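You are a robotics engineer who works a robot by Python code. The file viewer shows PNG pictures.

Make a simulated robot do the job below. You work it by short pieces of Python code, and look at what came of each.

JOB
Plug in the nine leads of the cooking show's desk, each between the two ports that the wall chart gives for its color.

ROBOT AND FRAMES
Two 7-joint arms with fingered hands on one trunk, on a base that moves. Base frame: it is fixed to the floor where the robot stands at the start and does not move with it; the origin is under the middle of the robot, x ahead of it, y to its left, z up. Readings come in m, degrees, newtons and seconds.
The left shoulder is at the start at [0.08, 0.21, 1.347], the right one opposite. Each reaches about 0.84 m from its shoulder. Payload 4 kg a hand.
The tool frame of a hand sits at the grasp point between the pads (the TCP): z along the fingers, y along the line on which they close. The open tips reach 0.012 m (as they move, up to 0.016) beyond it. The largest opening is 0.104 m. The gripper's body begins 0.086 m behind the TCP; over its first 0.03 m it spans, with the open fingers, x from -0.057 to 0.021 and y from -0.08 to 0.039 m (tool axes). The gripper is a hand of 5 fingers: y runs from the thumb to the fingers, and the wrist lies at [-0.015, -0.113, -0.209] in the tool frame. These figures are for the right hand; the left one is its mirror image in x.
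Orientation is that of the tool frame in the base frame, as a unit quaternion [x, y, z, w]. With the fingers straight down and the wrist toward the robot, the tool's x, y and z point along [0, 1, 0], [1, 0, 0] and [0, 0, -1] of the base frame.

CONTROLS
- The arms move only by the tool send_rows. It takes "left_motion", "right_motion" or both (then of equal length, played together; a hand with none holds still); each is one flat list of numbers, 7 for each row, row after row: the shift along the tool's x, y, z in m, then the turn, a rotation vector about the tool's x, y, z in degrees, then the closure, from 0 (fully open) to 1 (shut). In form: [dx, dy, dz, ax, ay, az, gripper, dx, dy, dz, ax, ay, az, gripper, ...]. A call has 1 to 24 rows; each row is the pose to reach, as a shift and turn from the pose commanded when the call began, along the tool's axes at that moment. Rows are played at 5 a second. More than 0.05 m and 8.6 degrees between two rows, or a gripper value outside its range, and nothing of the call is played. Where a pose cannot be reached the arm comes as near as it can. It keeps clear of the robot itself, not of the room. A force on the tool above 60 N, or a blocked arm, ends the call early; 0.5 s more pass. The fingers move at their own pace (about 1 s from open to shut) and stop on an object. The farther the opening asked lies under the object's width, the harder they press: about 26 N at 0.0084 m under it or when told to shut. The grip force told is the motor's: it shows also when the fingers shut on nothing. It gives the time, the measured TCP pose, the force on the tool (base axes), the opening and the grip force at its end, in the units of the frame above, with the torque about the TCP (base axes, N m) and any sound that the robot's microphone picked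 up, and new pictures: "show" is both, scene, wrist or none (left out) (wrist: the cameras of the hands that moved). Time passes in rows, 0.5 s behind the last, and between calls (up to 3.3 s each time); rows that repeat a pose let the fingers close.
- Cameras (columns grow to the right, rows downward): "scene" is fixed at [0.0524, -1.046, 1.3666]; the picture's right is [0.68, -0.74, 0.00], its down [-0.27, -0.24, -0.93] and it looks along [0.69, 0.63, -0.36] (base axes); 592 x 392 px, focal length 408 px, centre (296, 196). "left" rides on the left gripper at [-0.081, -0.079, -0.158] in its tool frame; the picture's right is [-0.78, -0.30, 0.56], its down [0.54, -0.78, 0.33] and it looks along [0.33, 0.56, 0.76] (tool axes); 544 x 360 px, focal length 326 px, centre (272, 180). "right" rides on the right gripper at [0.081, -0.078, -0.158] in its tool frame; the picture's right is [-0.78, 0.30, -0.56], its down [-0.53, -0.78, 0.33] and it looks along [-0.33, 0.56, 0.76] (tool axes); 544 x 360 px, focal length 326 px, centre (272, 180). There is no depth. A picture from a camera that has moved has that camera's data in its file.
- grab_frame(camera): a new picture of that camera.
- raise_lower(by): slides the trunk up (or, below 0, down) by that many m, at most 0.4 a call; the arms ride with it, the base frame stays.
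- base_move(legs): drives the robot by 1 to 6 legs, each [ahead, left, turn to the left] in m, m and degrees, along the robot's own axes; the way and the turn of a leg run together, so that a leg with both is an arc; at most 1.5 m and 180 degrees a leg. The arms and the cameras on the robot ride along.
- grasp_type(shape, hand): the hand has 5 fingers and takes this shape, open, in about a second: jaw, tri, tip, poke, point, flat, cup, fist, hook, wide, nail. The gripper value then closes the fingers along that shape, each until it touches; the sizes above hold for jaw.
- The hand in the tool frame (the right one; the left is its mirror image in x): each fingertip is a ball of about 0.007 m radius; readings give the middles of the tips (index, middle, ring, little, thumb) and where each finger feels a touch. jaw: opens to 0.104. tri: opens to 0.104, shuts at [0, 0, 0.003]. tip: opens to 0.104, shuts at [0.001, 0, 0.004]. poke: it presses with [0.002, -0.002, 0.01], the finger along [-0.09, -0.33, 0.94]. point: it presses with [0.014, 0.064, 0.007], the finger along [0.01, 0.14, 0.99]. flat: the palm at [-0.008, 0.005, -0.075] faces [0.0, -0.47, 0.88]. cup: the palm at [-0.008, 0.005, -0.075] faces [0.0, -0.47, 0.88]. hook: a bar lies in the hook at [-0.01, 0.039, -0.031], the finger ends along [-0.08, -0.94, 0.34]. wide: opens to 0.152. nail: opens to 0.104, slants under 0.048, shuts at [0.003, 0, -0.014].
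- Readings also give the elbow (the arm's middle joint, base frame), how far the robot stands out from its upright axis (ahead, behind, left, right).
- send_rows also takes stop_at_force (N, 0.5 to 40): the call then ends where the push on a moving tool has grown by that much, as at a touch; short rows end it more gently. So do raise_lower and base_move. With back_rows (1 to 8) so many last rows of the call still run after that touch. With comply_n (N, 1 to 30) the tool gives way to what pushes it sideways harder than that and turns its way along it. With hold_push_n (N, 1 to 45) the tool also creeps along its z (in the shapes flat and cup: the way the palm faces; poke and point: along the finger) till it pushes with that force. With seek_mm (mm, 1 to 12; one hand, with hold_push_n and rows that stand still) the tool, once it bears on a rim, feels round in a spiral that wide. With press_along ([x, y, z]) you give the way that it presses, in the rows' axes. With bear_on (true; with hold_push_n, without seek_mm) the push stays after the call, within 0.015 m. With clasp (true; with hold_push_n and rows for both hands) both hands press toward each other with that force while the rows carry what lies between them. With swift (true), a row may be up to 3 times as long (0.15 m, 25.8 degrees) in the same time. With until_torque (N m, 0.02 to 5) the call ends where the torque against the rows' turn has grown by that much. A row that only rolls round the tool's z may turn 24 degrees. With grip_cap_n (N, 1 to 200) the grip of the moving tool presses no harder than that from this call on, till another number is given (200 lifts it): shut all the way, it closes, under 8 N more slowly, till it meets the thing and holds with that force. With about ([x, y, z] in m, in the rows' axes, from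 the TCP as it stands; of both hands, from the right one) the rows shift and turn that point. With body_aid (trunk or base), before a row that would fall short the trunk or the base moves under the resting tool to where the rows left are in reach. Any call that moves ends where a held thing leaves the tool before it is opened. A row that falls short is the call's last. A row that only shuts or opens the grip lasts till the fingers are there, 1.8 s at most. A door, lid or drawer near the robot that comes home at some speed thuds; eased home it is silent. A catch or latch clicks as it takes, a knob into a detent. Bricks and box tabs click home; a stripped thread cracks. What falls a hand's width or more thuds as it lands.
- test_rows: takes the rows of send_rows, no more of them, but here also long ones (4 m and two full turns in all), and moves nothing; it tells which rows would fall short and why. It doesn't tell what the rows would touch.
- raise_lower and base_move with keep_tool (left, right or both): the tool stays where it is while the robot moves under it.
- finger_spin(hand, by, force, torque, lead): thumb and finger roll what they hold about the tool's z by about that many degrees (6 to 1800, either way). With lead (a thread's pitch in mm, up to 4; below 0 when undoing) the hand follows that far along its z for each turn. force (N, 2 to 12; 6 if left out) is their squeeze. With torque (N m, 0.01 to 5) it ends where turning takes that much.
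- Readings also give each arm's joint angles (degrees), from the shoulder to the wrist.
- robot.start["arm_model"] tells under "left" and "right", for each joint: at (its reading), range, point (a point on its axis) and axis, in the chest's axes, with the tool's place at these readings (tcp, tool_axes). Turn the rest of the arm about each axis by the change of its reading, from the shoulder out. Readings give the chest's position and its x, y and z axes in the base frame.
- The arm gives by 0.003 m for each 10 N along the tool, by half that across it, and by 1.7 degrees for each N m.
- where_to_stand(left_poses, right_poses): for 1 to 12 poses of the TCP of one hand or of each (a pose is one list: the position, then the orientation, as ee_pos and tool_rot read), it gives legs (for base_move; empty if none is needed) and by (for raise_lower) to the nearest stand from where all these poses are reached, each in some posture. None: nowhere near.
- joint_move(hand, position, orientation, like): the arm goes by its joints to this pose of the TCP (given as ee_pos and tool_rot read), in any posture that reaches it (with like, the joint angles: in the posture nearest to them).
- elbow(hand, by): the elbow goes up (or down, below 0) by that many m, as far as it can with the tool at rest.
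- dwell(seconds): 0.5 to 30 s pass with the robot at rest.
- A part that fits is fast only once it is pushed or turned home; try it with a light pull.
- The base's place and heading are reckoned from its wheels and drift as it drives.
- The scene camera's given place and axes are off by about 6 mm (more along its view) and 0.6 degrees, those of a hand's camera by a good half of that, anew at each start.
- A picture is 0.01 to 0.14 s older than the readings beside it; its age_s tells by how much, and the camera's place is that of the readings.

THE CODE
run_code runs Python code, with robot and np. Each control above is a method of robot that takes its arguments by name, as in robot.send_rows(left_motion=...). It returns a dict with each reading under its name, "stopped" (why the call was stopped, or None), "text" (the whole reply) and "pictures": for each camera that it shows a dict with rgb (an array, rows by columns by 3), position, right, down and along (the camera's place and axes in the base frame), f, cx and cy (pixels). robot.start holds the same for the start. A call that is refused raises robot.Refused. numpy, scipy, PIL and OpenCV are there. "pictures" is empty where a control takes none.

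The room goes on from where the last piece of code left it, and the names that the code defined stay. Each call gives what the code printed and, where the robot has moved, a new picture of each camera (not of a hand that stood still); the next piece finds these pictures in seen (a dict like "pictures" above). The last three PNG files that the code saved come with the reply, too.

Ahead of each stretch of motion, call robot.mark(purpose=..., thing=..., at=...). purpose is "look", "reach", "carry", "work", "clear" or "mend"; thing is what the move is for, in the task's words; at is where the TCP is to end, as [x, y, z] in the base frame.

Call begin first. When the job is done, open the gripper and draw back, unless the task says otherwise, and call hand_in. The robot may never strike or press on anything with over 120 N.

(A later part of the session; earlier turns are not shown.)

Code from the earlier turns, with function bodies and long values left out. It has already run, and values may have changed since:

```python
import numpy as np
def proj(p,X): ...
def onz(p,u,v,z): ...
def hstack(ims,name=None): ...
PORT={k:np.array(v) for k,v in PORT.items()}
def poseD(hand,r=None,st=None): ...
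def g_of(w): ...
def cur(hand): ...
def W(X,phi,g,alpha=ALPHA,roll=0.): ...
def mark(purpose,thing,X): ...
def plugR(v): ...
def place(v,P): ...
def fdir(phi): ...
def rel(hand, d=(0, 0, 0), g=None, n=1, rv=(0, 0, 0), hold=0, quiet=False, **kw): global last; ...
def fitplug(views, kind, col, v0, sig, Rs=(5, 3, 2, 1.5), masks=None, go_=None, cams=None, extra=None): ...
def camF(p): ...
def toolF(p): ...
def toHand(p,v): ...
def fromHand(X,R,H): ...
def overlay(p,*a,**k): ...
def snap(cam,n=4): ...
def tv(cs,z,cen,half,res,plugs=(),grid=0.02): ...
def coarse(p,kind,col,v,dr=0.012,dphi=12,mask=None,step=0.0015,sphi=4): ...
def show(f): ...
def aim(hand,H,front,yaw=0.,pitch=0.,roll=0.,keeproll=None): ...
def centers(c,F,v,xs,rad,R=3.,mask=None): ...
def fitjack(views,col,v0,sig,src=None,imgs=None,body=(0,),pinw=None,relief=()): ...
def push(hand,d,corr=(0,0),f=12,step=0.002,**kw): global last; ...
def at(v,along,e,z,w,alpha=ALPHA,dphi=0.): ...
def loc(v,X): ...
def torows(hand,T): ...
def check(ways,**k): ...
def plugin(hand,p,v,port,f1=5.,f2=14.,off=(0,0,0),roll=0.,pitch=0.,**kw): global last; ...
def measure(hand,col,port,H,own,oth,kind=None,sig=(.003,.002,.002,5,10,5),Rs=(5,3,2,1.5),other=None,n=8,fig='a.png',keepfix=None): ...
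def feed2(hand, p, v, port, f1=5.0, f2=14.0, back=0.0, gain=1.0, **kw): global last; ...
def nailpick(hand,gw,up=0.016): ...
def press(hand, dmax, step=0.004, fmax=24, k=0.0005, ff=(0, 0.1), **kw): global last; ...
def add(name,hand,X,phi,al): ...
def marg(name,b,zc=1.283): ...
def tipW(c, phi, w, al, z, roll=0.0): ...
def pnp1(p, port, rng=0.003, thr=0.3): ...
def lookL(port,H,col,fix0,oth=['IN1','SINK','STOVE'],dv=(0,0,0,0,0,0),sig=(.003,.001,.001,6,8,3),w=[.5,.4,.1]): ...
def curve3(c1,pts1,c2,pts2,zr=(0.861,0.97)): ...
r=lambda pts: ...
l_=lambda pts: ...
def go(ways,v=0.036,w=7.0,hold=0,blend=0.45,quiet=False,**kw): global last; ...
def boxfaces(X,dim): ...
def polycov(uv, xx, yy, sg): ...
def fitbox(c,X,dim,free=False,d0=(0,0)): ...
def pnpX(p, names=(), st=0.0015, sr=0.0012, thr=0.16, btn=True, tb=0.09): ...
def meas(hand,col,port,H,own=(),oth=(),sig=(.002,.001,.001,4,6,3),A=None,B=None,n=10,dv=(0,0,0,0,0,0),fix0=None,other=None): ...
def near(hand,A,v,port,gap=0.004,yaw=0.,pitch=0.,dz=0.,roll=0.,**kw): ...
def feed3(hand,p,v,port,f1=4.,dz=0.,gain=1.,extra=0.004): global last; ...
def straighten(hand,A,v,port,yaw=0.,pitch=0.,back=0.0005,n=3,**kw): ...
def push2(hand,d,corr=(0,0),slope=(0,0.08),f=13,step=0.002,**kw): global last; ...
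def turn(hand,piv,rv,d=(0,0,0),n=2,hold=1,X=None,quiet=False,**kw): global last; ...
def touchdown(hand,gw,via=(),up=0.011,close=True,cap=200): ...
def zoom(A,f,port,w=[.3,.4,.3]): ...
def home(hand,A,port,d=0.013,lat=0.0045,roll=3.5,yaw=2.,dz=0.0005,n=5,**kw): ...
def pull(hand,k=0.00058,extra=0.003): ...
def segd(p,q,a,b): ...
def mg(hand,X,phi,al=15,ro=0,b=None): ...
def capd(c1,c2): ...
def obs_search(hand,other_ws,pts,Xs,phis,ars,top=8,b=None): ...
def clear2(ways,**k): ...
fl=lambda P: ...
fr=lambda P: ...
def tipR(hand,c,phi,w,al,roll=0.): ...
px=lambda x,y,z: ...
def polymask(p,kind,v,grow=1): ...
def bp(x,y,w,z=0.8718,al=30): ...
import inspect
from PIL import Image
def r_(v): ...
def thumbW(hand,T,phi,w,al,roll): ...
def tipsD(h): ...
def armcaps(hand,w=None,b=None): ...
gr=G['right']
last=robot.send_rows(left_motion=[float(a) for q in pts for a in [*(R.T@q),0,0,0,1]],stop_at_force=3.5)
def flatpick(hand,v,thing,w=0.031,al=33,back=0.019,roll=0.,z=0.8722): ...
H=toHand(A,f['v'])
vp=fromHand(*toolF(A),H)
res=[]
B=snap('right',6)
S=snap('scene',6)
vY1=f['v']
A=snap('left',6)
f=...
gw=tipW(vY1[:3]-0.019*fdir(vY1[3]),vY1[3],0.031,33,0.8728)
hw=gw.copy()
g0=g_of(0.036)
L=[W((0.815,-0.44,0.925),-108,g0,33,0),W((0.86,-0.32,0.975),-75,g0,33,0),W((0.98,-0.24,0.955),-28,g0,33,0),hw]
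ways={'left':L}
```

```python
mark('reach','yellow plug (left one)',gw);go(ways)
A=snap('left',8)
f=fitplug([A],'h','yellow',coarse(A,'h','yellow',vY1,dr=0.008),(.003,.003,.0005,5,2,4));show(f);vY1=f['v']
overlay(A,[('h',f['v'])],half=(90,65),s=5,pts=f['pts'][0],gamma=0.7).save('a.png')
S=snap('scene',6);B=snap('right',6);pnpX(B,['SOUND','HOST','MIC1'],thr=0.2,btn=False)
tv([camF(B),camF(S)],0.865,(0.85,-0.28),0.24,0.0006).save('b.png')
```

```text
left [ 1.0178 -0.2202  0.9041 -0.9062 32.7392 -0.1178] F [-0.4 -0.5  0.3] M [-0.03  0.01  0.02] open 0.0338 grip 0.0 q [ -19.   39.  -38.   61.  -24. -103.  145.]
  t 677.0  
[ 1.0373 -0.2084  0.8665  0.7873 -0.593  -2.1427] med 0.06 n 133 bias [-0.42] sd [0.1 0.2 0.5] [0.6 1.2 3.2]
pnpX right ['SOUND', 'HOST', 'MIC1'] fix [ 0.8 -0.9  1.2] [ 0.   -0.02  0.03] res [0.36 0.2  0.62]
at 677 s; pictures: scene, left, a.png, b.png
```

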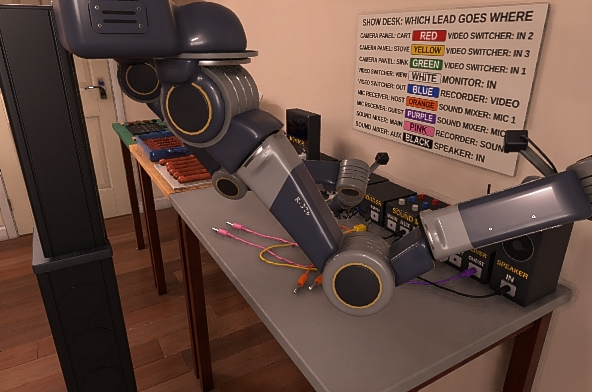

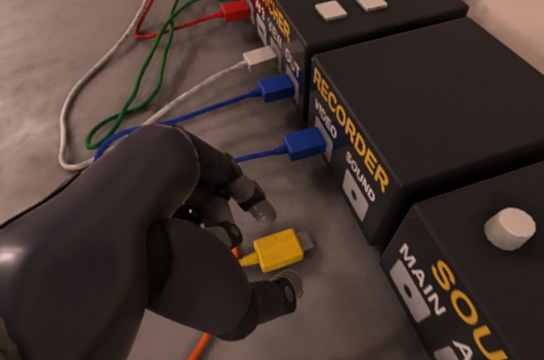

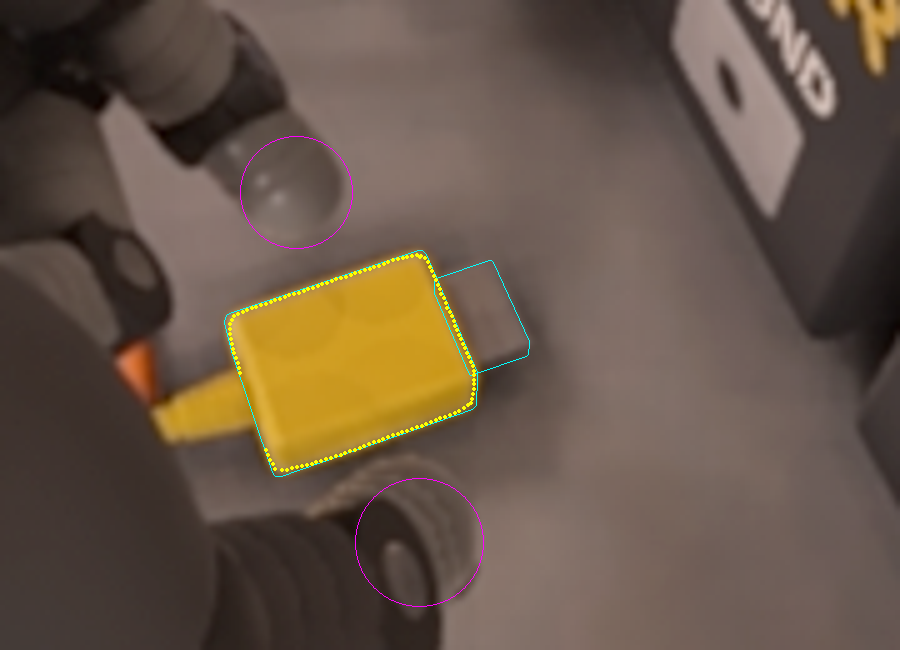

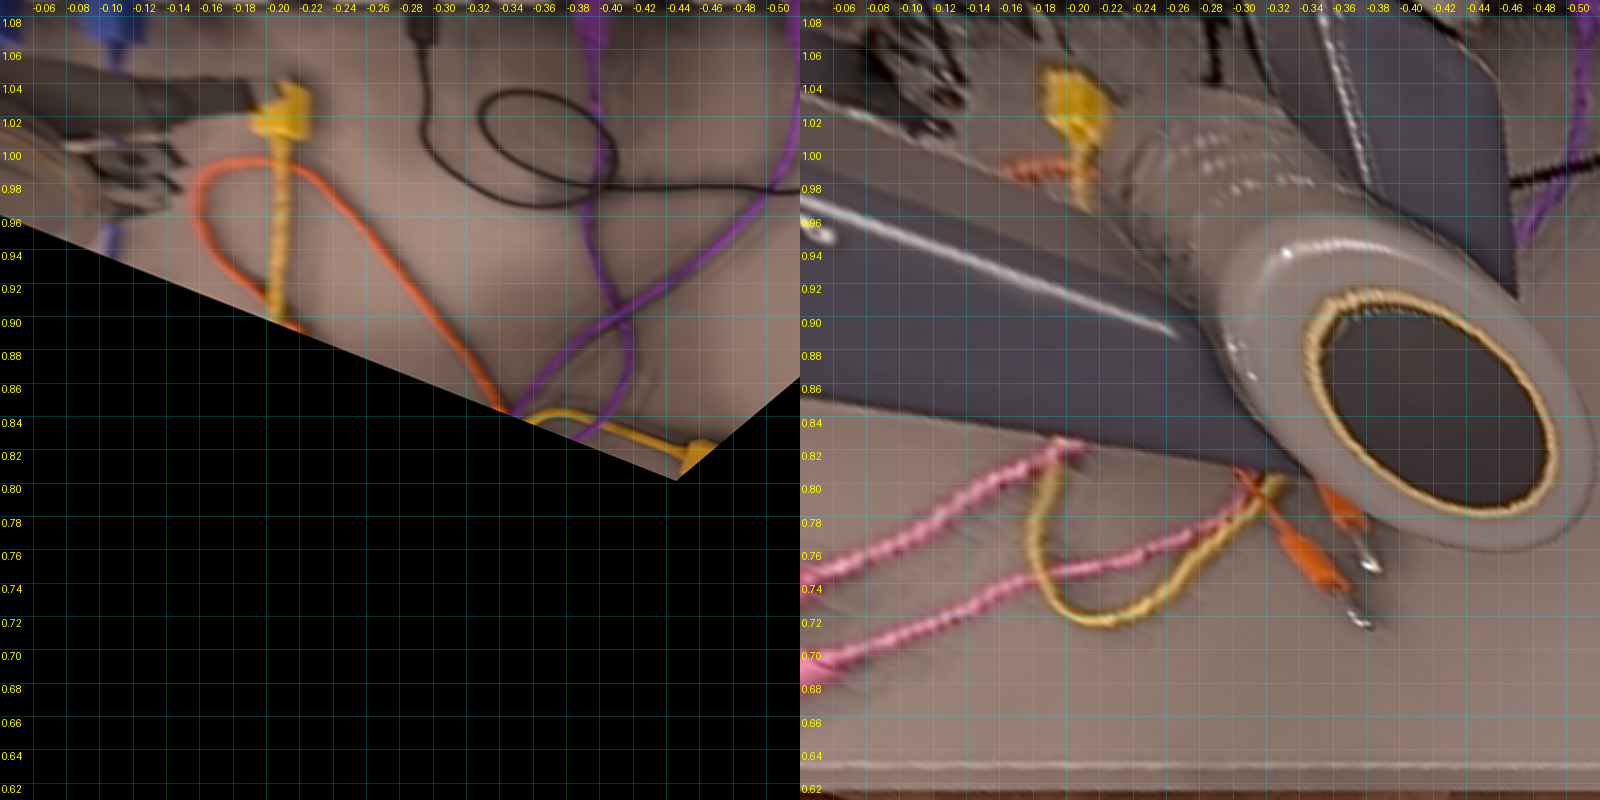

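```python
v=vY1;gw=tipW(v[:3]-0.0175*fdir(v[3]),v[3],0.031,33,0.8731)
a=gw.copy();a[2]+=0.015
go({'left':[a,gw]},v=0.012);tipsD('left')
rel('left',g=1.0,grip_cap_n=22,hold=2);tipsD('left')
A=snap('left',8)
f=fitplug([A],'h','yellow',v,(.003,.003,.0005,6,3,5));show(f);H=toHand(A,f['v']);print(H[0])
overlay(A,[('h',f['v'])],half=(70,50),s=7,pts=f['pts'][0],gamma=0.7).save('a.png')
wo=aim('left',H,PORT['IN3']-[0.021,0,0]-[0.001,-0.0015,0],yaw=2);print(wo,mg('left',wo[:3],wo[3],wo[4],wo[5]))
obs_search('right',[wo],[PORT['IN3']+[-0.02,0,0],PORT['IN3'],PORT['SOUND']],[(n,l,z) for n in (0.96,1.0,1.03) for l in (-0.36,-0.30,-0.24,-0.18) for z in (0.99,1.02)],(90,100,118,135),[(38,-20),(45,0),(30,-20),(45,-30)])
```

```text
left [ 1.0157 -0.2082  0.8746  0.7453 33.3231  0.2107] F [-0.  -0.6 -0.3] M [-0.    0.04 -0.01] open 0.0338 grip 0.1 q [ -19.   37.  -38.   57.  -26. -100.  149.]
  t 678.2  
  tip 0 [ 1.0175 -0.1859  0.872 ] touch None None
  tip 4 [ 1.0183 -0.2316  0.8716] touch None None
left [ 1.0148 -0.208   0.8759  0.7453 33.3231  0.2107] F [ 0.2 -1.2  0. ] M [-0.03 -0.02  0.  ] open 0.0163 grip 22.2 q [ -19.   37.  -38.   57.  -26. -100.  149.]
  t 680.4  {'left_mean force': [0.17, -0.09, 0.15], 'left_touch': [[-0.0014, 0.0117, 0.0037], None, None, None, [-0.0006, -0.0099, 0.0039]], 'right_mean force': [-0.15, 0.1, 0.02]}
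  tip 0 [ 1.0184 -0.1935  0.8732] touch [ 1.0179 -0.1962  0.8736] [-0.5 -2.7  0.5]
  tip 4 [ 1.0165 -0.223   0.8739] touch [ 1.0176 -0.2178  0.8729] [ 1.1  5.1 -1. ]
[ 1.0365 -0.2067  0.8666 -2.0564 -0.2284  1.1561] med 0.12 n 92 bias [-0.51] sd [0.1 0.2 0.5] [0.6 1.4 3.2]
[-0.0134  0.0005  0.0187]
[ 1.0416  0.0274  0.8924  4.7268 33.472  -0.9713  1.    ] 43
(0.492, (1.03, -0.3, 0.99), 100, 38, -20, 57, 0.014, 0.145, [37.0, 184.0], [0.34, 0.79, -0.51])
(0.495, (1.03, -0.3, 0.99), 90, 45, 0, 46, 0.017, 0.147, [39.0, 201.0], [0.24, 0.79, -0.57])
(0.499, (1.0, -0.3, 0.99), 90, 45, -30, 52, 0.01, 0.134, [31.0, 230.0], [0.45, 0.78, -0.44])
(0.502, (1.03, -0.3, 0.99), 118, 30, -20, 44, 0.016, 0.144, [93.0, 133.0], [0.31, 0.81, -0.5])
(0.503, (1.0, -0.3, 0.99), 90, 45, 0, 44, 0.014, 0.136, [55.0, 182.0], [0.3, 0.77, -0.56])
(0.503, (1.0, -0.3, 0.99), 100, 38, -20, 53, 0.011, 0.134, [60.0, 173.0], [0.39, 0.78, -0.49])
(0.503, (1.03, -0.3, 0.99), 100, 45, 0, 40, 0.019, 0.148, [74.0, 167.0], [0.21, 0.8, -0.56])
(0.503, (1.03, -0.3, 0.99), 100, 45, -30, 61, 0.016, 0.146, [58.0, 222.0], [0.36, 0.83, -0.43])
at 680 s; pictures: scene, left, a.png
```

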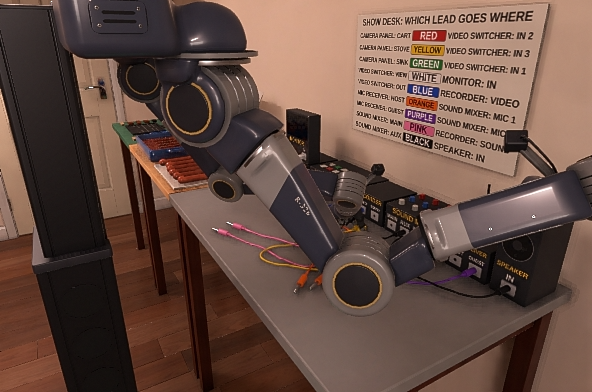

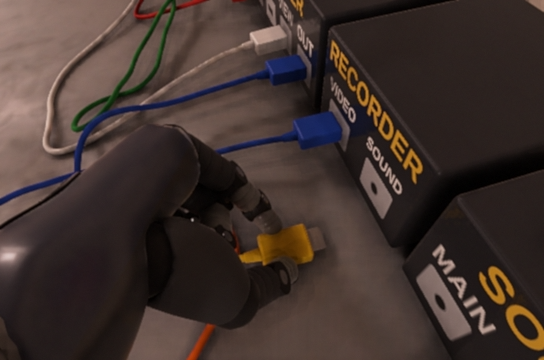

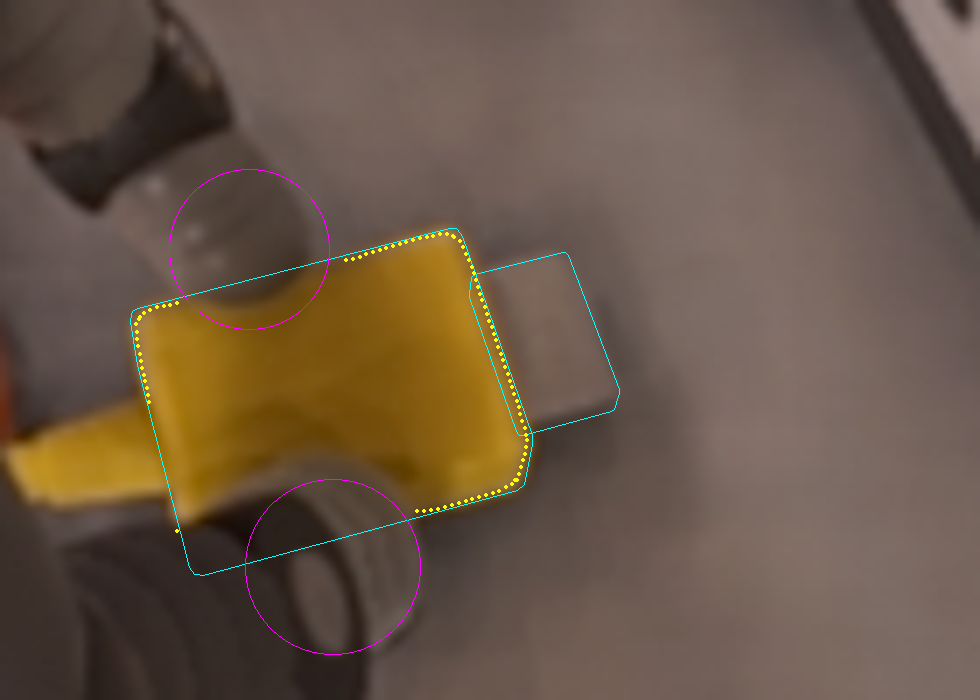

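```python
wo=aim('left',H,PORT['IN3']-[0.022,0,-0.001]-[0.001,-0.0015,0],yaw=2)
L=[W((1.008,-0.203,0.915),3,1,33,0),W((1.0,-0.11,0.965),12,1,33,0),W((1.012,0.03,0.95),12,1,33,0),W((1.03,0.035,0.912),7,1,33,-1),wo]
cr=cur('right');wobs=W((1.02,-0.30,1.005),106,gr,38,-20)
ways={'left':L,'right':[cr+[0.004,0.01,0,0,0,0,0],W((1.0,-0.48,1.04),109,gr,36,-16),wobs]}
clear2(ways,v=0.024)
if check(ways,v=0.024):
    mark('carry','yellow plug to VIDEO SWITCHER: IN 3',wo)
    go(ways,v=0.024,hold=1,grip_cap_n=200);tipsD('left')
    A,B,f=meas('left','yellow','IN3',H,own=['IN3'],oth=['SOUND','IN3'],sig=(.003,.002,.002,6,8,4))
```

```text
arm-arm clearance cm [22, 20, 19, 19, 18, 18, 18, 18, 18, 19, 19, 19, 19, 18, 16, 15, 14]
17 rows: ['every row is in reach']
left [ 1.0089 -0.0166  0.9531 11.7833 32.7988  0.124 ] F [-0.7 -0.1  1.3] M [-0.01 -0.    0.02] open 0.0002 grip 16.2 q [   8.   29.  -34.   84.  -33. -105.  126.]
right [  1.0066  -0.4054   1.0235 107.9758  36.8716 -17.5644] F [ 0.   0.3 -0.1] M [-0.03 -0.02  0.  ] open 0.0222 grip 0.0 q [ 29.  27. -15.  88.  63. -78. -18.]
  t 683.3 stopped in row 13 (left hand): the held thing left the tool; the commanded pose is now the measured one 
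  tip 0 [ 1.0112 -0.0093  0.9493] touch None None
  tip 4 [ 1.0113 -0.0218  0.9502] touch None None
pnpX left ['IN3', (0, 0), (0, 1), (0, 2), (0, 3), (0, 4), (1, 0), (1, 2), (1, 3)] fix [ 1.2 -2.1 -0.1] [-0.08  0.02  0.04] res [0.32 0.09 0.07 0.21 0.31 0.47 0.35 0.06 0.1 ]
pnpX right ['SOUND'] fix [-0.1 -0.9 -0.9] [-0.02  0.01 -0.  ] res [0.03]
[ 1.0324 -0.0104  0.9456 11.8303  9.4712  3.8792] med 0.37 n 49 bias [0.12 0.5 ] sd [0.4 0.5 0.7] [1.7 3.3 3.5]
pred [ 1.0312 -0.0126  0.9432  9.311  -0.7409  1.0403]  tip-port mm [-43.9 -36.7  62.9]
at 683 s; pictures: scene, right, left, a.png
```

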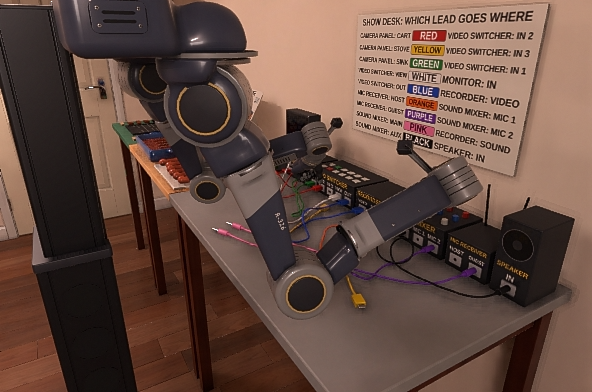

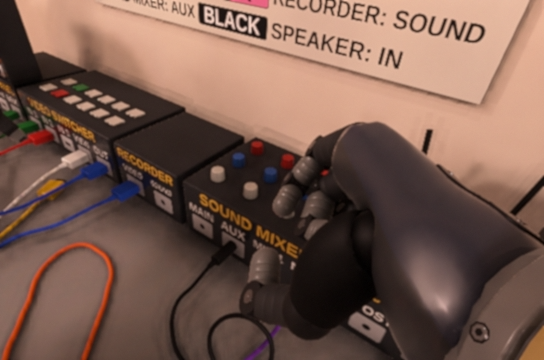

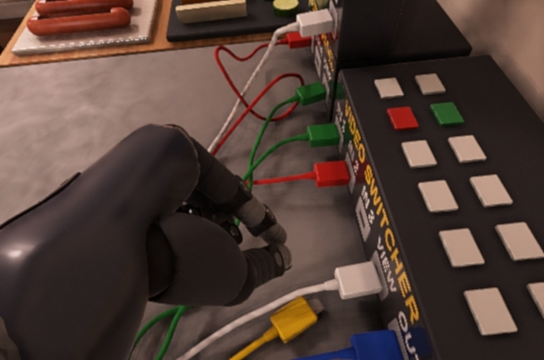

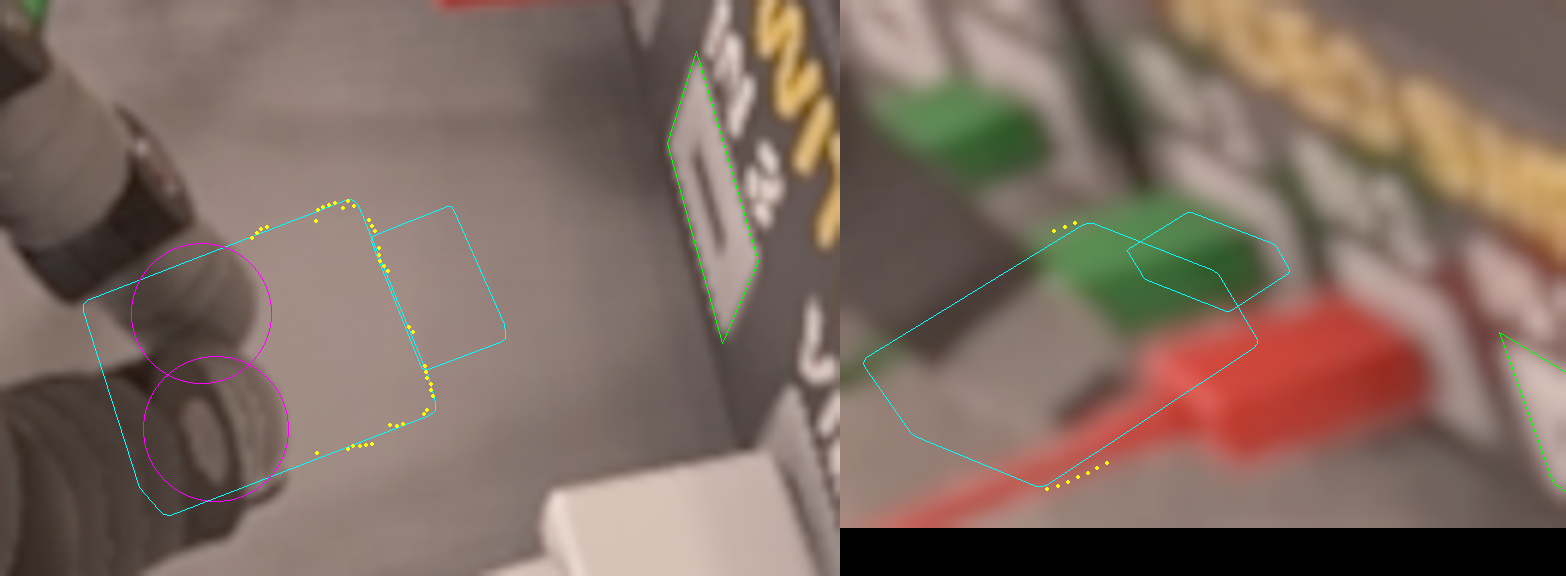

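```python
S=snap('scene',8)
p0=onz(camF(A),310,312,0.8668);print(p0)
res=[]
for ro in (0,20,-20,90):
    v0=np.array([p0[0],p0[1],0.8668 if ro==0 else 0.871,15,0,ro]);v0=coarse(A,'h','yellow',v0,dr=0.008,dphi=16)
    f=fitplug([A,B],'h','yellow',v0,(.003,.003,.002,6,6,10));show(f);res.append(f)
f=max(res,key=lambda f:f['n']/(f['med']+0.1))
cen=place(f['v'],np.array([-0.015,0,0]))
hstack([overlay(A,[('h',f['v'])],center=cen,half=(70,45),s=6,pts=f['pts'][0],gamma=0.7),overlay(B,[('h',f['v'])],center=cen,half=(48,36),s=8,pts=f['pts'][1],gamma=0.7)],'a.png')
Image.fromarray(S['rgb']).crop((200,150,440,320)).resize((1440,1020),Image.LANCZOS).save('b.png')
tv([camF(A),camF(B)],0.866,(0.98,-0.06),0.13,0.00033).save('c.png')
```

```text
[ 1.0316 -0.0362  0.8668]
[ 1.0318 -0.0322  0.8648 26.8679 -1.0197  3.1339] med 0.18 n 169 bias [-0.55 -0.36] sd [0.1 0.1 0.4] [0.6 1.9 2. ]
[ 1.0317 -0.0323  0.8653 27.3964 -0.4891  4.2159] med 0.16 n 158 bias [-0.47 -0.49] sd [0.1 0.1 0.4] [0.6 1.9 2.2]
[  1.0315  -0.0333   0.8712  25.3479   1.1156 -34.2244] med 0.17 n 144 bias [-0.65 -0.41] sd [0.1 0.2 0.5] [0.6 1.4 2.3]
[ 1.033  -0.0373  0.8698 25.6213  1.7136 92.1273] med 0.12 n 112 bias [-0.59 -0.53] sd [0.3 0.3 0.5] [0.7 2.  1.7]
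at 683 s; pictures: a.png, b.png, c.png
```

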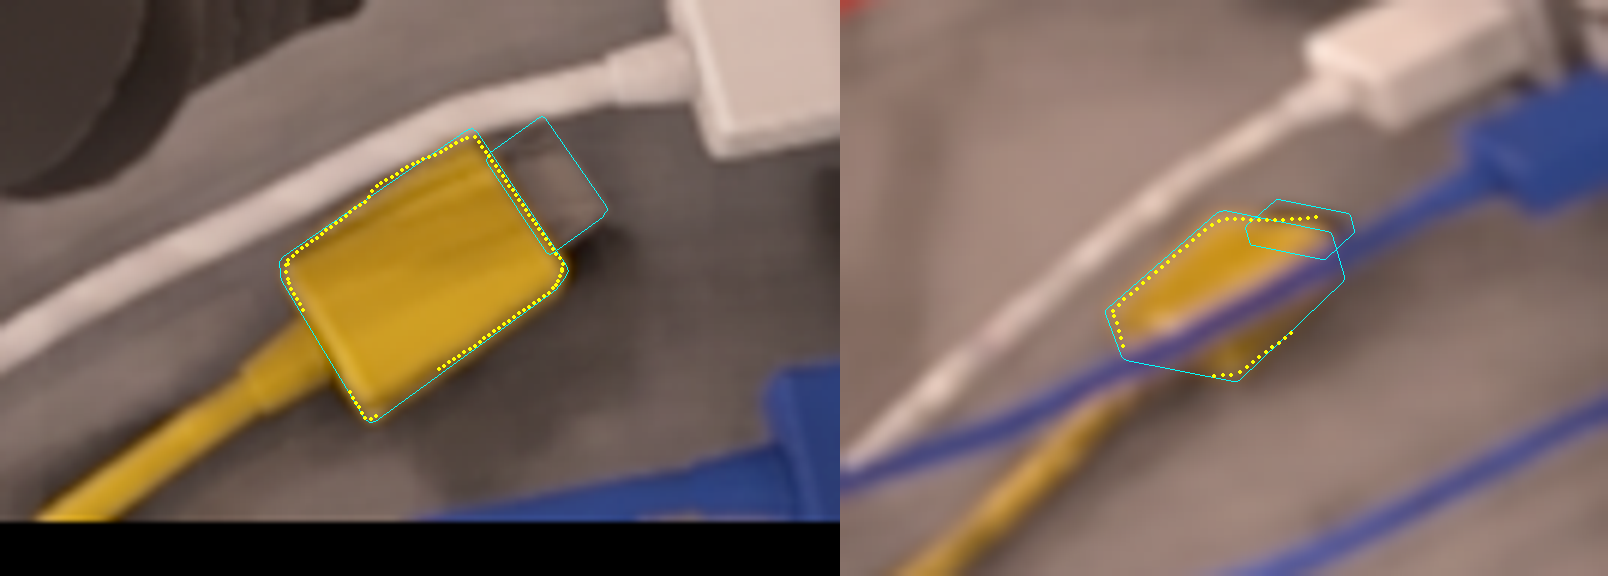

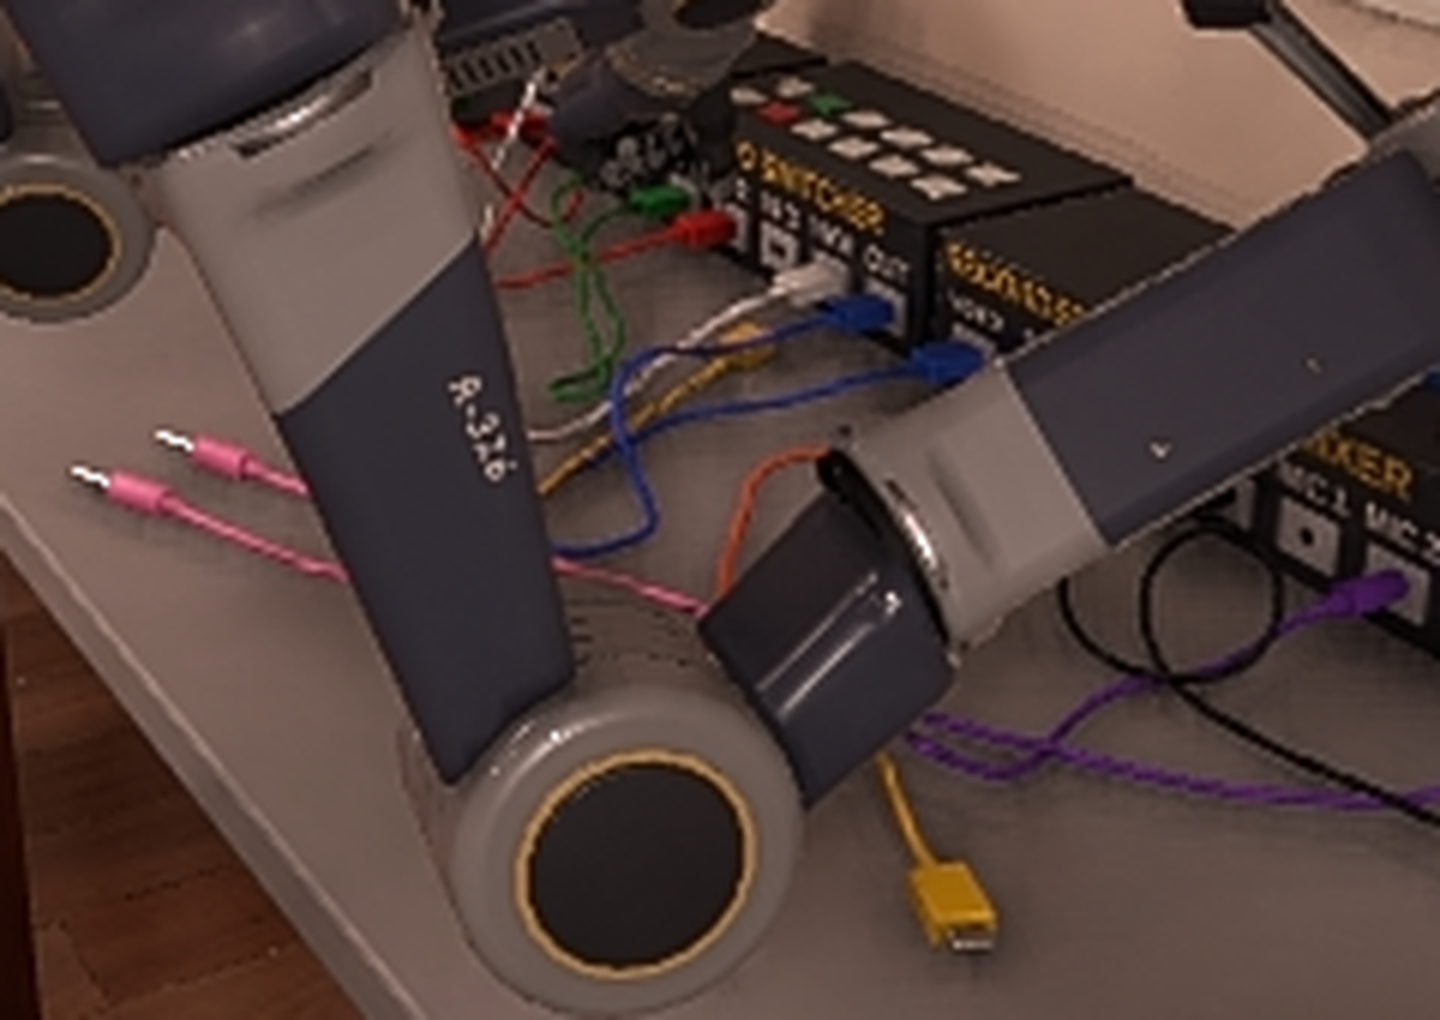

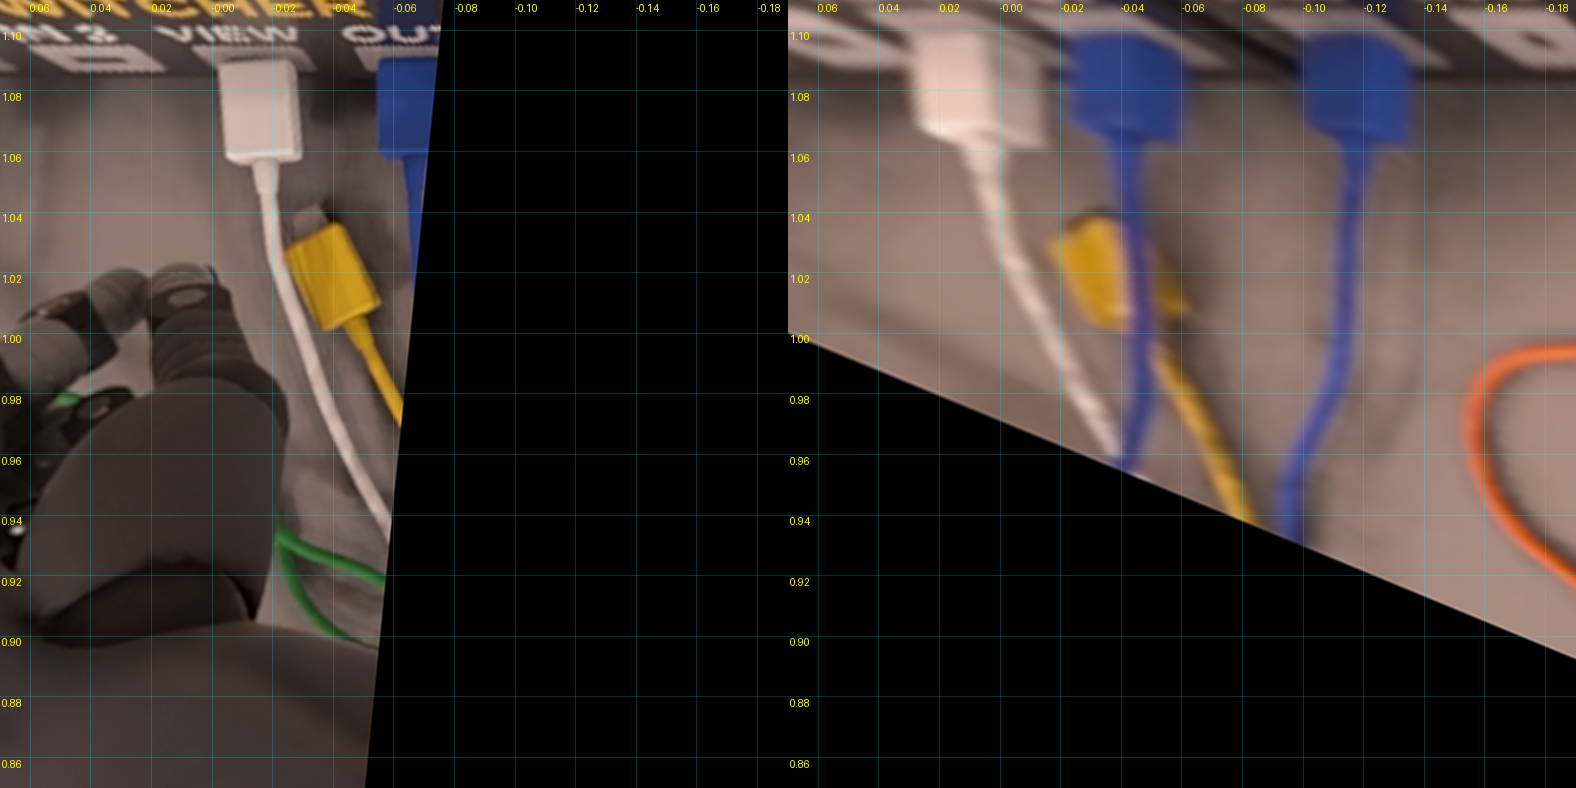

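```python
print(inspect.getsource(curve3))
vY1=res[1]['v'].copy();vY1[2]=0.8668
cA=camF(A);cB=camF(B);cS=camF(S)
uv=proj(cA,cen);xa,ya=int(uv[0]-70),int(uv[1]-45);uv=proj(cB,cen);xb,yb=int(uv[0]-48),int(uv[1]-36)
wA=np.array([[690,65],[610,80],[470,108],[380,150],[250,218],[120,285],[0,350]])/6+[xa,ya]
wA=np.vstack([wA,[[200,347],[183,358]]])
wB=(np.array([[1350,85],[1290,118],[1200,178],[1130,222],[1040,295],[940,385],[850,465]])-[840,0])/8+[xb,yb]
r=curve3(cA,wA,cB,wB);print(np.round(r,4) if not isinstance(r,tuple) else r)
bB=(np.array([[1490,170],[1400,215],[1300,270],[1180,335],[1050,395],[930,450],[840,487]])-[840,0])/8+[xb,yb]
bS=np.array([[830,320],[780,335],[730,347],[680,350],[645,355],[622,380],[618,420],[635,460],[650,500],[645,535],[600,550],[555,555]])/6+[200,150]
for u in bS: print(np.round(onz(cS,*u,0.864),3),np.round(onz(cS,*u,0.885),3),np.round(onz(cS,*u,0.905),3))
r=curve3(cB,bB,cS,bS);print(np.round(r,4) if not isinstance(r,tuple) else r)
```

```text
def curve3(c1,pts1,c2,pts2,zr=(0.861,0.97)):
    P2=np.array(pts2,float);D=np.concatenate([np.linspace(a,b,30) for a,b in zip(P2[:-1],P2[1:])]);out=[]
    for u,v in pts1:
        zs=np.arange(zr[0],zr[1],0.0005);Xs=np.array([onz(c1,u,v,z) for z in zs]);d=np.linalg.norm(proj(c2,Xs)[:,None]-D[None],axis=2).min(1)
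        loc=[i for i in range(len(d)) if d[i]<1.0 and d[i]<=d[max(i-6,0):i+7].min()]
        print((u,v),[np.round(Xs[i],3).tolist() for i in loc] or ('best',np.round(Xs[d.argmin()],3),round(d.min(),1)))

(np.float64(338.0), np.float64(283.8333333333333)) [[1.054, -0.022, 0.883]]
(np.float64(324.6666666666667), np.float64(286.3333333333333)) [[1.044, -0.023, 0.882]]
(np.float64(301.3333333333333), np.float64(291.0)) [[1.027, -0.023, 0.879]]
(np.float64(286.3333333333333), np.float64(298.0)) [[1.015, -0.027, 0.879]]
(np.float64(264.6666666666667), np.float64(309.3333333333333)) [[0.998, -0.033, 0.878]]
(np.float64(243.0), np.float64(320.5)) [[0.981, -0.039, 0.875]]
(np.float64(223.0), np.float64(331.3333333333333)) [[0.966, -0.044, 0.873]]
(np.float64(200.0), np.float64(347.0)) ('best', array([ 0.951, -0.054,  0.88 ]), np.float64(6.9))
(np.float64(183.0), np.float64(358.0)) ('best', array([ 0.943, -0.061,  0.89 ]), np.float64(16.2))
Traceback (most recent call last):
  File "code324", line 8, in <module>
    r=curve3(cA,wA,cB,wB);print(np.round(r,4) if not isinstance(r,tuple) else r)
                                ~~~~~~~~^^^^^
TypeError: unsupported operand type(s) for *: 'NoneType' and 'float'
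at 683 s; pictures: none, as the robot has not moved
```

```python
bB=(np.array([[1490,170],[1400,215],[1300,270],[1180,335],[1050,395],[930,450],[840,487]])-[840,0])/8+[xb,yb]
bS=np.array([[830,320],[780,335],[730,347],[680,350],[645,355],[622,380],[618,420],[635,460],[650,500],[645,535],[600,550],[555,555]])/6+[200,150]
for u in bS: print(np.round(onz(cS,*u,0.864),3),np.round(onz(cS,*u,0.885),3),np.round(onz(cS,*u,0.905),3))
curve3(cB,bB,cS,bS)
for u in np.array([[700,378],[660,405],[600,450],[545,490]])/6+[200,150]: print('y',np.round(onz(cS,*u,0.866),3))
print(cA['position'],cB['position'],cS['position'])
```

```text
[ 1.08  -0.028  0.864] [ 1.049 -0.069  0.885] [ 1.02  -0.108  0.905]
[ 1.045 -0.032  0.864] [ 1.016 -0.072  0.885] [ 0.988 -0.111  0.905]
[ 1.013 -0.032  0.864] [ 0.986 -0.073  0.885] [ 0.959 -0.111  0.905]
[ 0.989 -0.022  0.864] [ 0.962 -0.063  0.885] [ 0.937 -0.102  0.905]
[ 0.97  -0.019  0.864] [ 0.944 -0.06   0.885] [ 0.919 -0.099  0.905]
[ 0.943 -0.04   0.864] [ 0.918 -0.08   0.885] [ 0.895 -0.118  0.905]
[ 0.917 -0.08   0.864] [ 0.893 -0.118  0.885] [ 0.871 -0.155  0.905]
[ 0.901 -0.122  0.864] [ 0.878 -0.158  0.885] [ 0.856 -0.193  0.905]
[ 0.885 -0.16   0.864] [ 0.863 -0.195  0.885] [ 0.841 -0.229  0.905]
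[ 0.865 -0.188  0.864] [ 0.843 -0.222  0.885] [ 0.823 -0.254  0.905]
[ 0.841 -0.19   0.864] [ 0.82  -0.224  0.885] [ 0.801 -0.256  0.905]
[ 0.821 -0.184  0.864] [ 0.802 -0.218  0.885] [ 0.783 -0.251  0.905]
(np.float64(84.25), np.float64(174.25)) [[1.059, -0.057, 0.878]]
(np.float64(73.0), np.float64(179.875)) [[1.042, -0.059, 0.879]]
(np.float64(60.5), np.float64(186.75)) [[1.023, -0.061, 0.879]]
(np.float64(45.5), np.float64(194.875)) [[1.001, -0.069, 0.883]]
(np.float64(29.25), np.float64(202.375)) [[0.981, -0.073, 0.886]]
(np.float64(14.25), np.float64(209.25)) [[0.962, -0.082, 0.892]]
(np.float64(3.0), np.float64(213.875)) [[0.95, -0.085, 0.895]]
y [ 0.976 -0.061  0.866]
y [ 0.941 -0.079  0.866]
y [ 0.89  -0.108  0.866]
y [ 0.847 -0.131  0.866]
[ 1.011  -0.0937  1.1291] [ 0.8879 -0.4802  1.1727] [ 0.3544 -1.0004  1.3649]
at 683 s; pictures: none, as the robot has not moved
```

```python
dfix=toolF(A)[0]-poseD('left')[0];print(dfix)
ph=25.;lat=np.array([-np.sin(np.radians(ph)),np.cos(np.radians(ph)),0])
c=vY1[:3]-0.017*fdir(vY1[3])-dfix;print(c)
h=tipR('left',[*(c-0.007*lat)[:2],0.897],ph,0.004,33,-4);print(h,mg('left',h[:3],ph,33,-4))
a=h.copy();a[2]=0.925
ways={'left':[a,h]};clear2(ways,v=0.02)
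if check(ways,v=0.02):
    mark('mend','dropped yellow plug',h-[0,0,0.025,0,0,0,0]);go(ways,v=0.02);tipsD('left')
A=snap('left',8);B=snap('right',8);pnpX(A,['IN3'],thr=0.2);pnpX(B,['SOUND','MAIN'],thr=0.2,btn=False)
print(toolF(A)[0]-poseD('left')[0]);X,R=toolF(A);print([np.round(plugR([0,0,0,vY1[3],0,0]).T@(X+R@t-(vY1[:3]-0.017*fdir(vY1[3]))),4) for t in A['tips'][[0,4]]])
hstack([overlay(A,[('h',vY1)],center=cen,half=(80,60),s=5,gamma=0.7),overlay(B,[('h',vY1)],center=cen+[0,0,0.01],half=(48,36),s=8,gamma=0.7)],'a.png')
```

```text
[ 0.0014 -0.001  -0.0014]
[ 1.0152 -0.0391  0.8682]
[ 1.0164 -0.0461  0.8998 25.     33.     -4.      0.9615] 29
arm-arm clearance cm [18, 17, 15, 14, 13, 13]
6 rows: ['every row is in reach']
left [ 1.018  -0.0458  0.8987 25.2898 32.7092 -3.9697] F [ 0.4 -0.5  0.7] M [ 0.01 -0.03 -0.03] open 0.0047 grip 0.0 q [  -3.   34.  -29.   67.  -29. -106.  148.]
  t 685.4  
  tip 0 [ 1.0171 -0.0378  0.8963] touch None None
  tip 4 [ 1.0234 -0.0547  0.8964] touch None None
pnpX left ['IN3', (0, 0), (0, 1), (0, 2), (0, 3), (0, 4), (1, 0)] fix [ 1.4 -1.4  0.5] [-0.04  0.03  0.05] res [0.34 0.11 0.08 0.26 0.37 0.45 0.29]
pnpX right ['SOUND', 'MAIN'] fix [ 0.5 -1.1  2.3] [ 0.02 -0.01 -0.01] res [0.29 0.26]
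[ 0.0004 -0.0009 -0.0007]
[array([0.0015, 0.0009, 0.0288]), array([-0.0007, -0.017 ,  0.0289])]
at 685 s; pictures: scene, left, a.png
```

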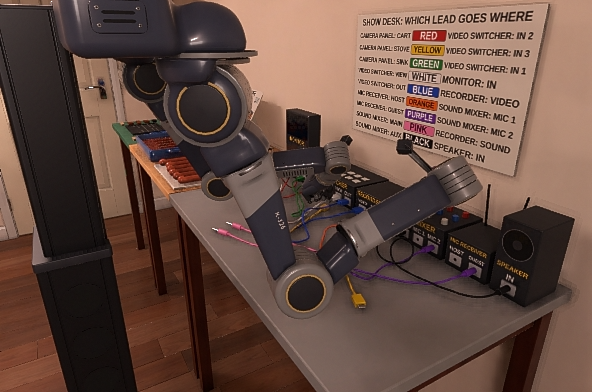

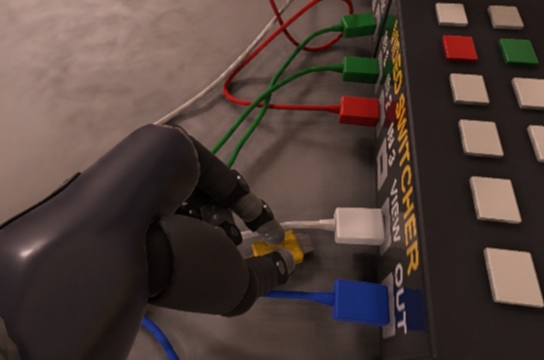

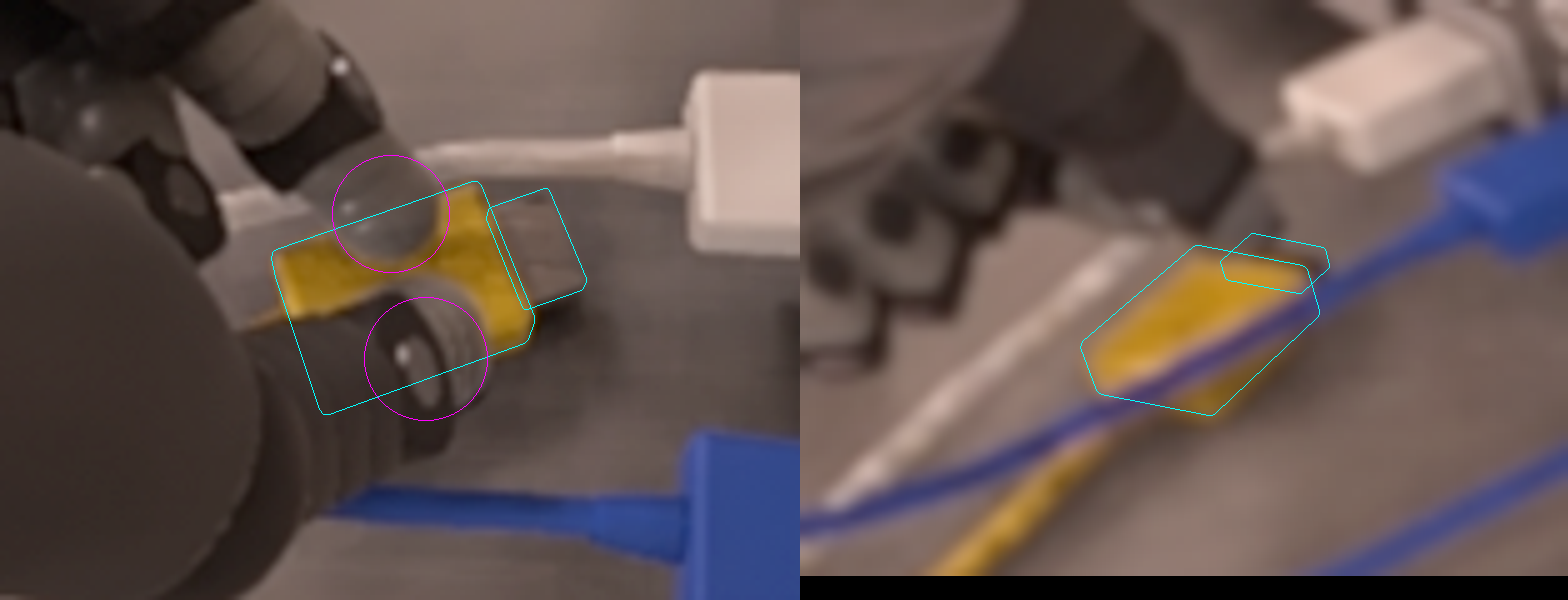

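```python
dfix=toolF(A)[0]-poseD('left')[0];c=vY1[:3]-0.017*fdir(vY1[3])-dfix-0.001*fdir(ph);ph=26.
w1=tipR('left',[*(c-0.007*lat)[:2],0.8805],ph,0.005,33,-4)
w2=tipR('left',[*(c-0.003*lat)[:2],0.8795],ph,0.017,33,-3)
w3=tipR('left',[*(c+0.001*lat)[:2],0.8790],ph,0.030,33,0)
go({'left':[w1,w2,w3]},v=0.006,hold=1,stop_at_force=5);tipsD('left')
if not last['stopped']:
    rel('left',(0,0,-0.013),n=7,stop_at_force=2.0);tipsD('left')
A=snap('left',8);B=snap('right',8);pnpX(A,['IN3'],thr=0.2);pnpX(B,['SOUND','MAIN'],thr=0.2,btn=False)
f=fitplug([A],'h','yellow',vY1,(.002,.002,.0005,4,2,4));show(f)
hstack([overlay(A,[('h',f['v'])],center=cen,half=(80,60),s=5,gamma=0.7),overlay(B,[('h',f['v'])],center=cen+[0,0,0.01],half=(48,36),s=8,gamma=0.7)],'a.png')
```

```text
left [ 1.0116 -0.0391  0.8841 25.6561 33.1803 -0.2815] F [-0.   0.7  0.3] M [0.01 0.   0.  ] open 0.0352 grip 0.1 q [  -4.   33.  -30.   63.  -31. -106.  149.]
  t 687.3  
  tip 0 [ 1.002  -0.0157  0.8811] touch None None
  tip 4 [ 1.0223 -0.0598  0.8812] touch None None
left [ 1.0109 -0.0393  0.8732 25.733  33.1699 -0.4236] F [0.5 0.2 1.1] M [-0.02  0.    0.02] open 0.0277 grip 0.1 q [  -4.   33.  -29.   61.  -31. -104.  150.]
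  t 689.3 stopped in row 7 (left hand): the force on the tool changed by as much as was asked; the commanded pose now lies on the row's line, as far along as the tool got 
  tip 0 [ 1.0035 -0.0174  0.8696] touch None None
  tip 4 [ 1.0227 -0.0591  0.8714] touch None None
pnpX left ['IN3', (0, 1), (0, 2)] fix [ 2.5 -2.3  0.1] [ 0.    0.02 -0.02] res [0.14 0.09 0.64]
pnpX right ['SOUND', 'MAIN'] fix [ 0.6 -1.2  2.4] [ 0.02 -0.02 -0.01] res [0.29 0.26]
[ 1.0309 -0.032   0.8672 26.2719  1.3231  1.0375] med 0.25 n 153 bias [-0.38] sd [0.1 0.2 0.5] [0.5 1.2 2.8]
at 689 s; pictures: scene, left, a.png
```

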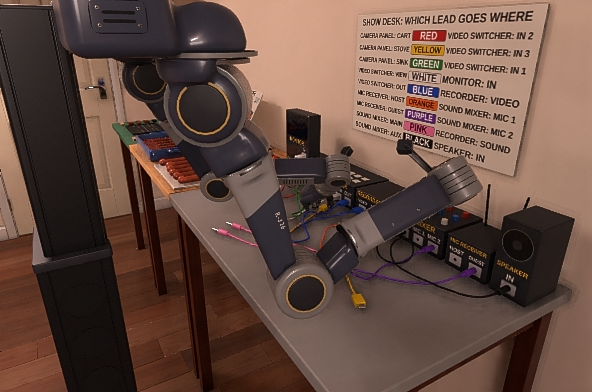

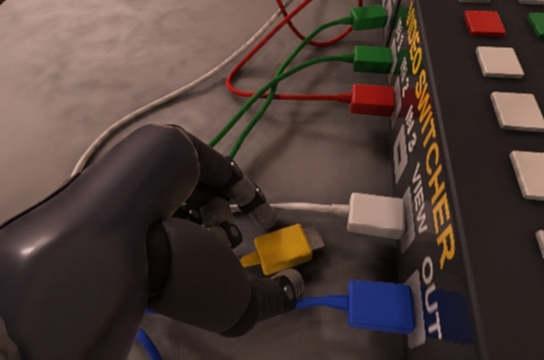

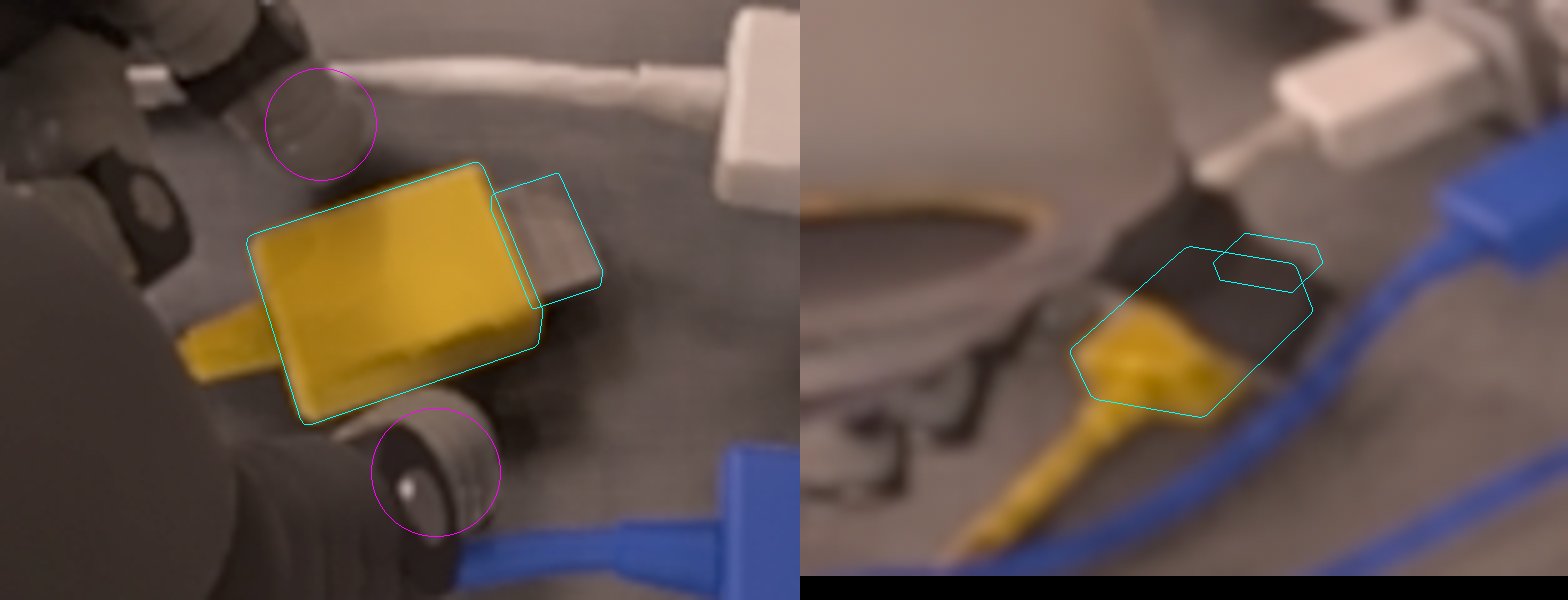

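```python
rel('left',(0,0,-0.0006),g=1.0,grip_cap_n=22,hold=3);tipsD('left')
A=snap('left',8);pnpX(A,['IN3'],thr=0.2)
f=fitplug([A],'h','yellow',f['v'],(.002,.002,.0005,4,2,4));show(f);H=toHand(A,f['v']);print(H[0])
overlay(A,[('h',f['v'])],half=(70,50),s=7,pts=f['pts'][0],gamma=0.7).save('a.png')
```

```text
left [ 1.0108 -0.0396  0.8727 25.733  33.1699 -0.4236] F [-0.8 -0.5  0.8] M [-0.04 -0.02 -0.02] open 0.0111 grip 21.6 q [  -4.   33.  -29.   61.  -31. -104.  150.]
  t 691.0  {'left_mean force': [-0.04, -0.08, 1.29], 'left_touch': [[-0.0014, 0.0101, 0.004], None, None, None, [0.0005, -0.0116, 0.0026]], 'right_mean force': [0.04, 0.08, -0.03]}
  tip 0 [ 1.0082 -0.0263  0.8699] touch [ 1.0095 -0.0291  0.87  ] [ 1.3 -2.7  0.1]
  tip 4 [ 1.02   -0.0535  0.8696] touch [ 1.0168 -0.0496  0.8703] [-3.2  3.9  0.7]
pnpX left ['IN3', (0, 1), (0, 2)] fix [ 2.5 -2.3  0.1] [ 0.    0.02 -0.03] res [0.14 0.11 0.69]
[ 1.0319 -0.033   0.8669 23.8807  0.5885  0.1521] med 0.07 n 89 bias [-0.53] sd [0.1 0.2 0.5] [0.5 1.2 2.9]
[-0.0139 -0.0008  0.0159]
at 691 s; pictures: scene, left, a.png
```

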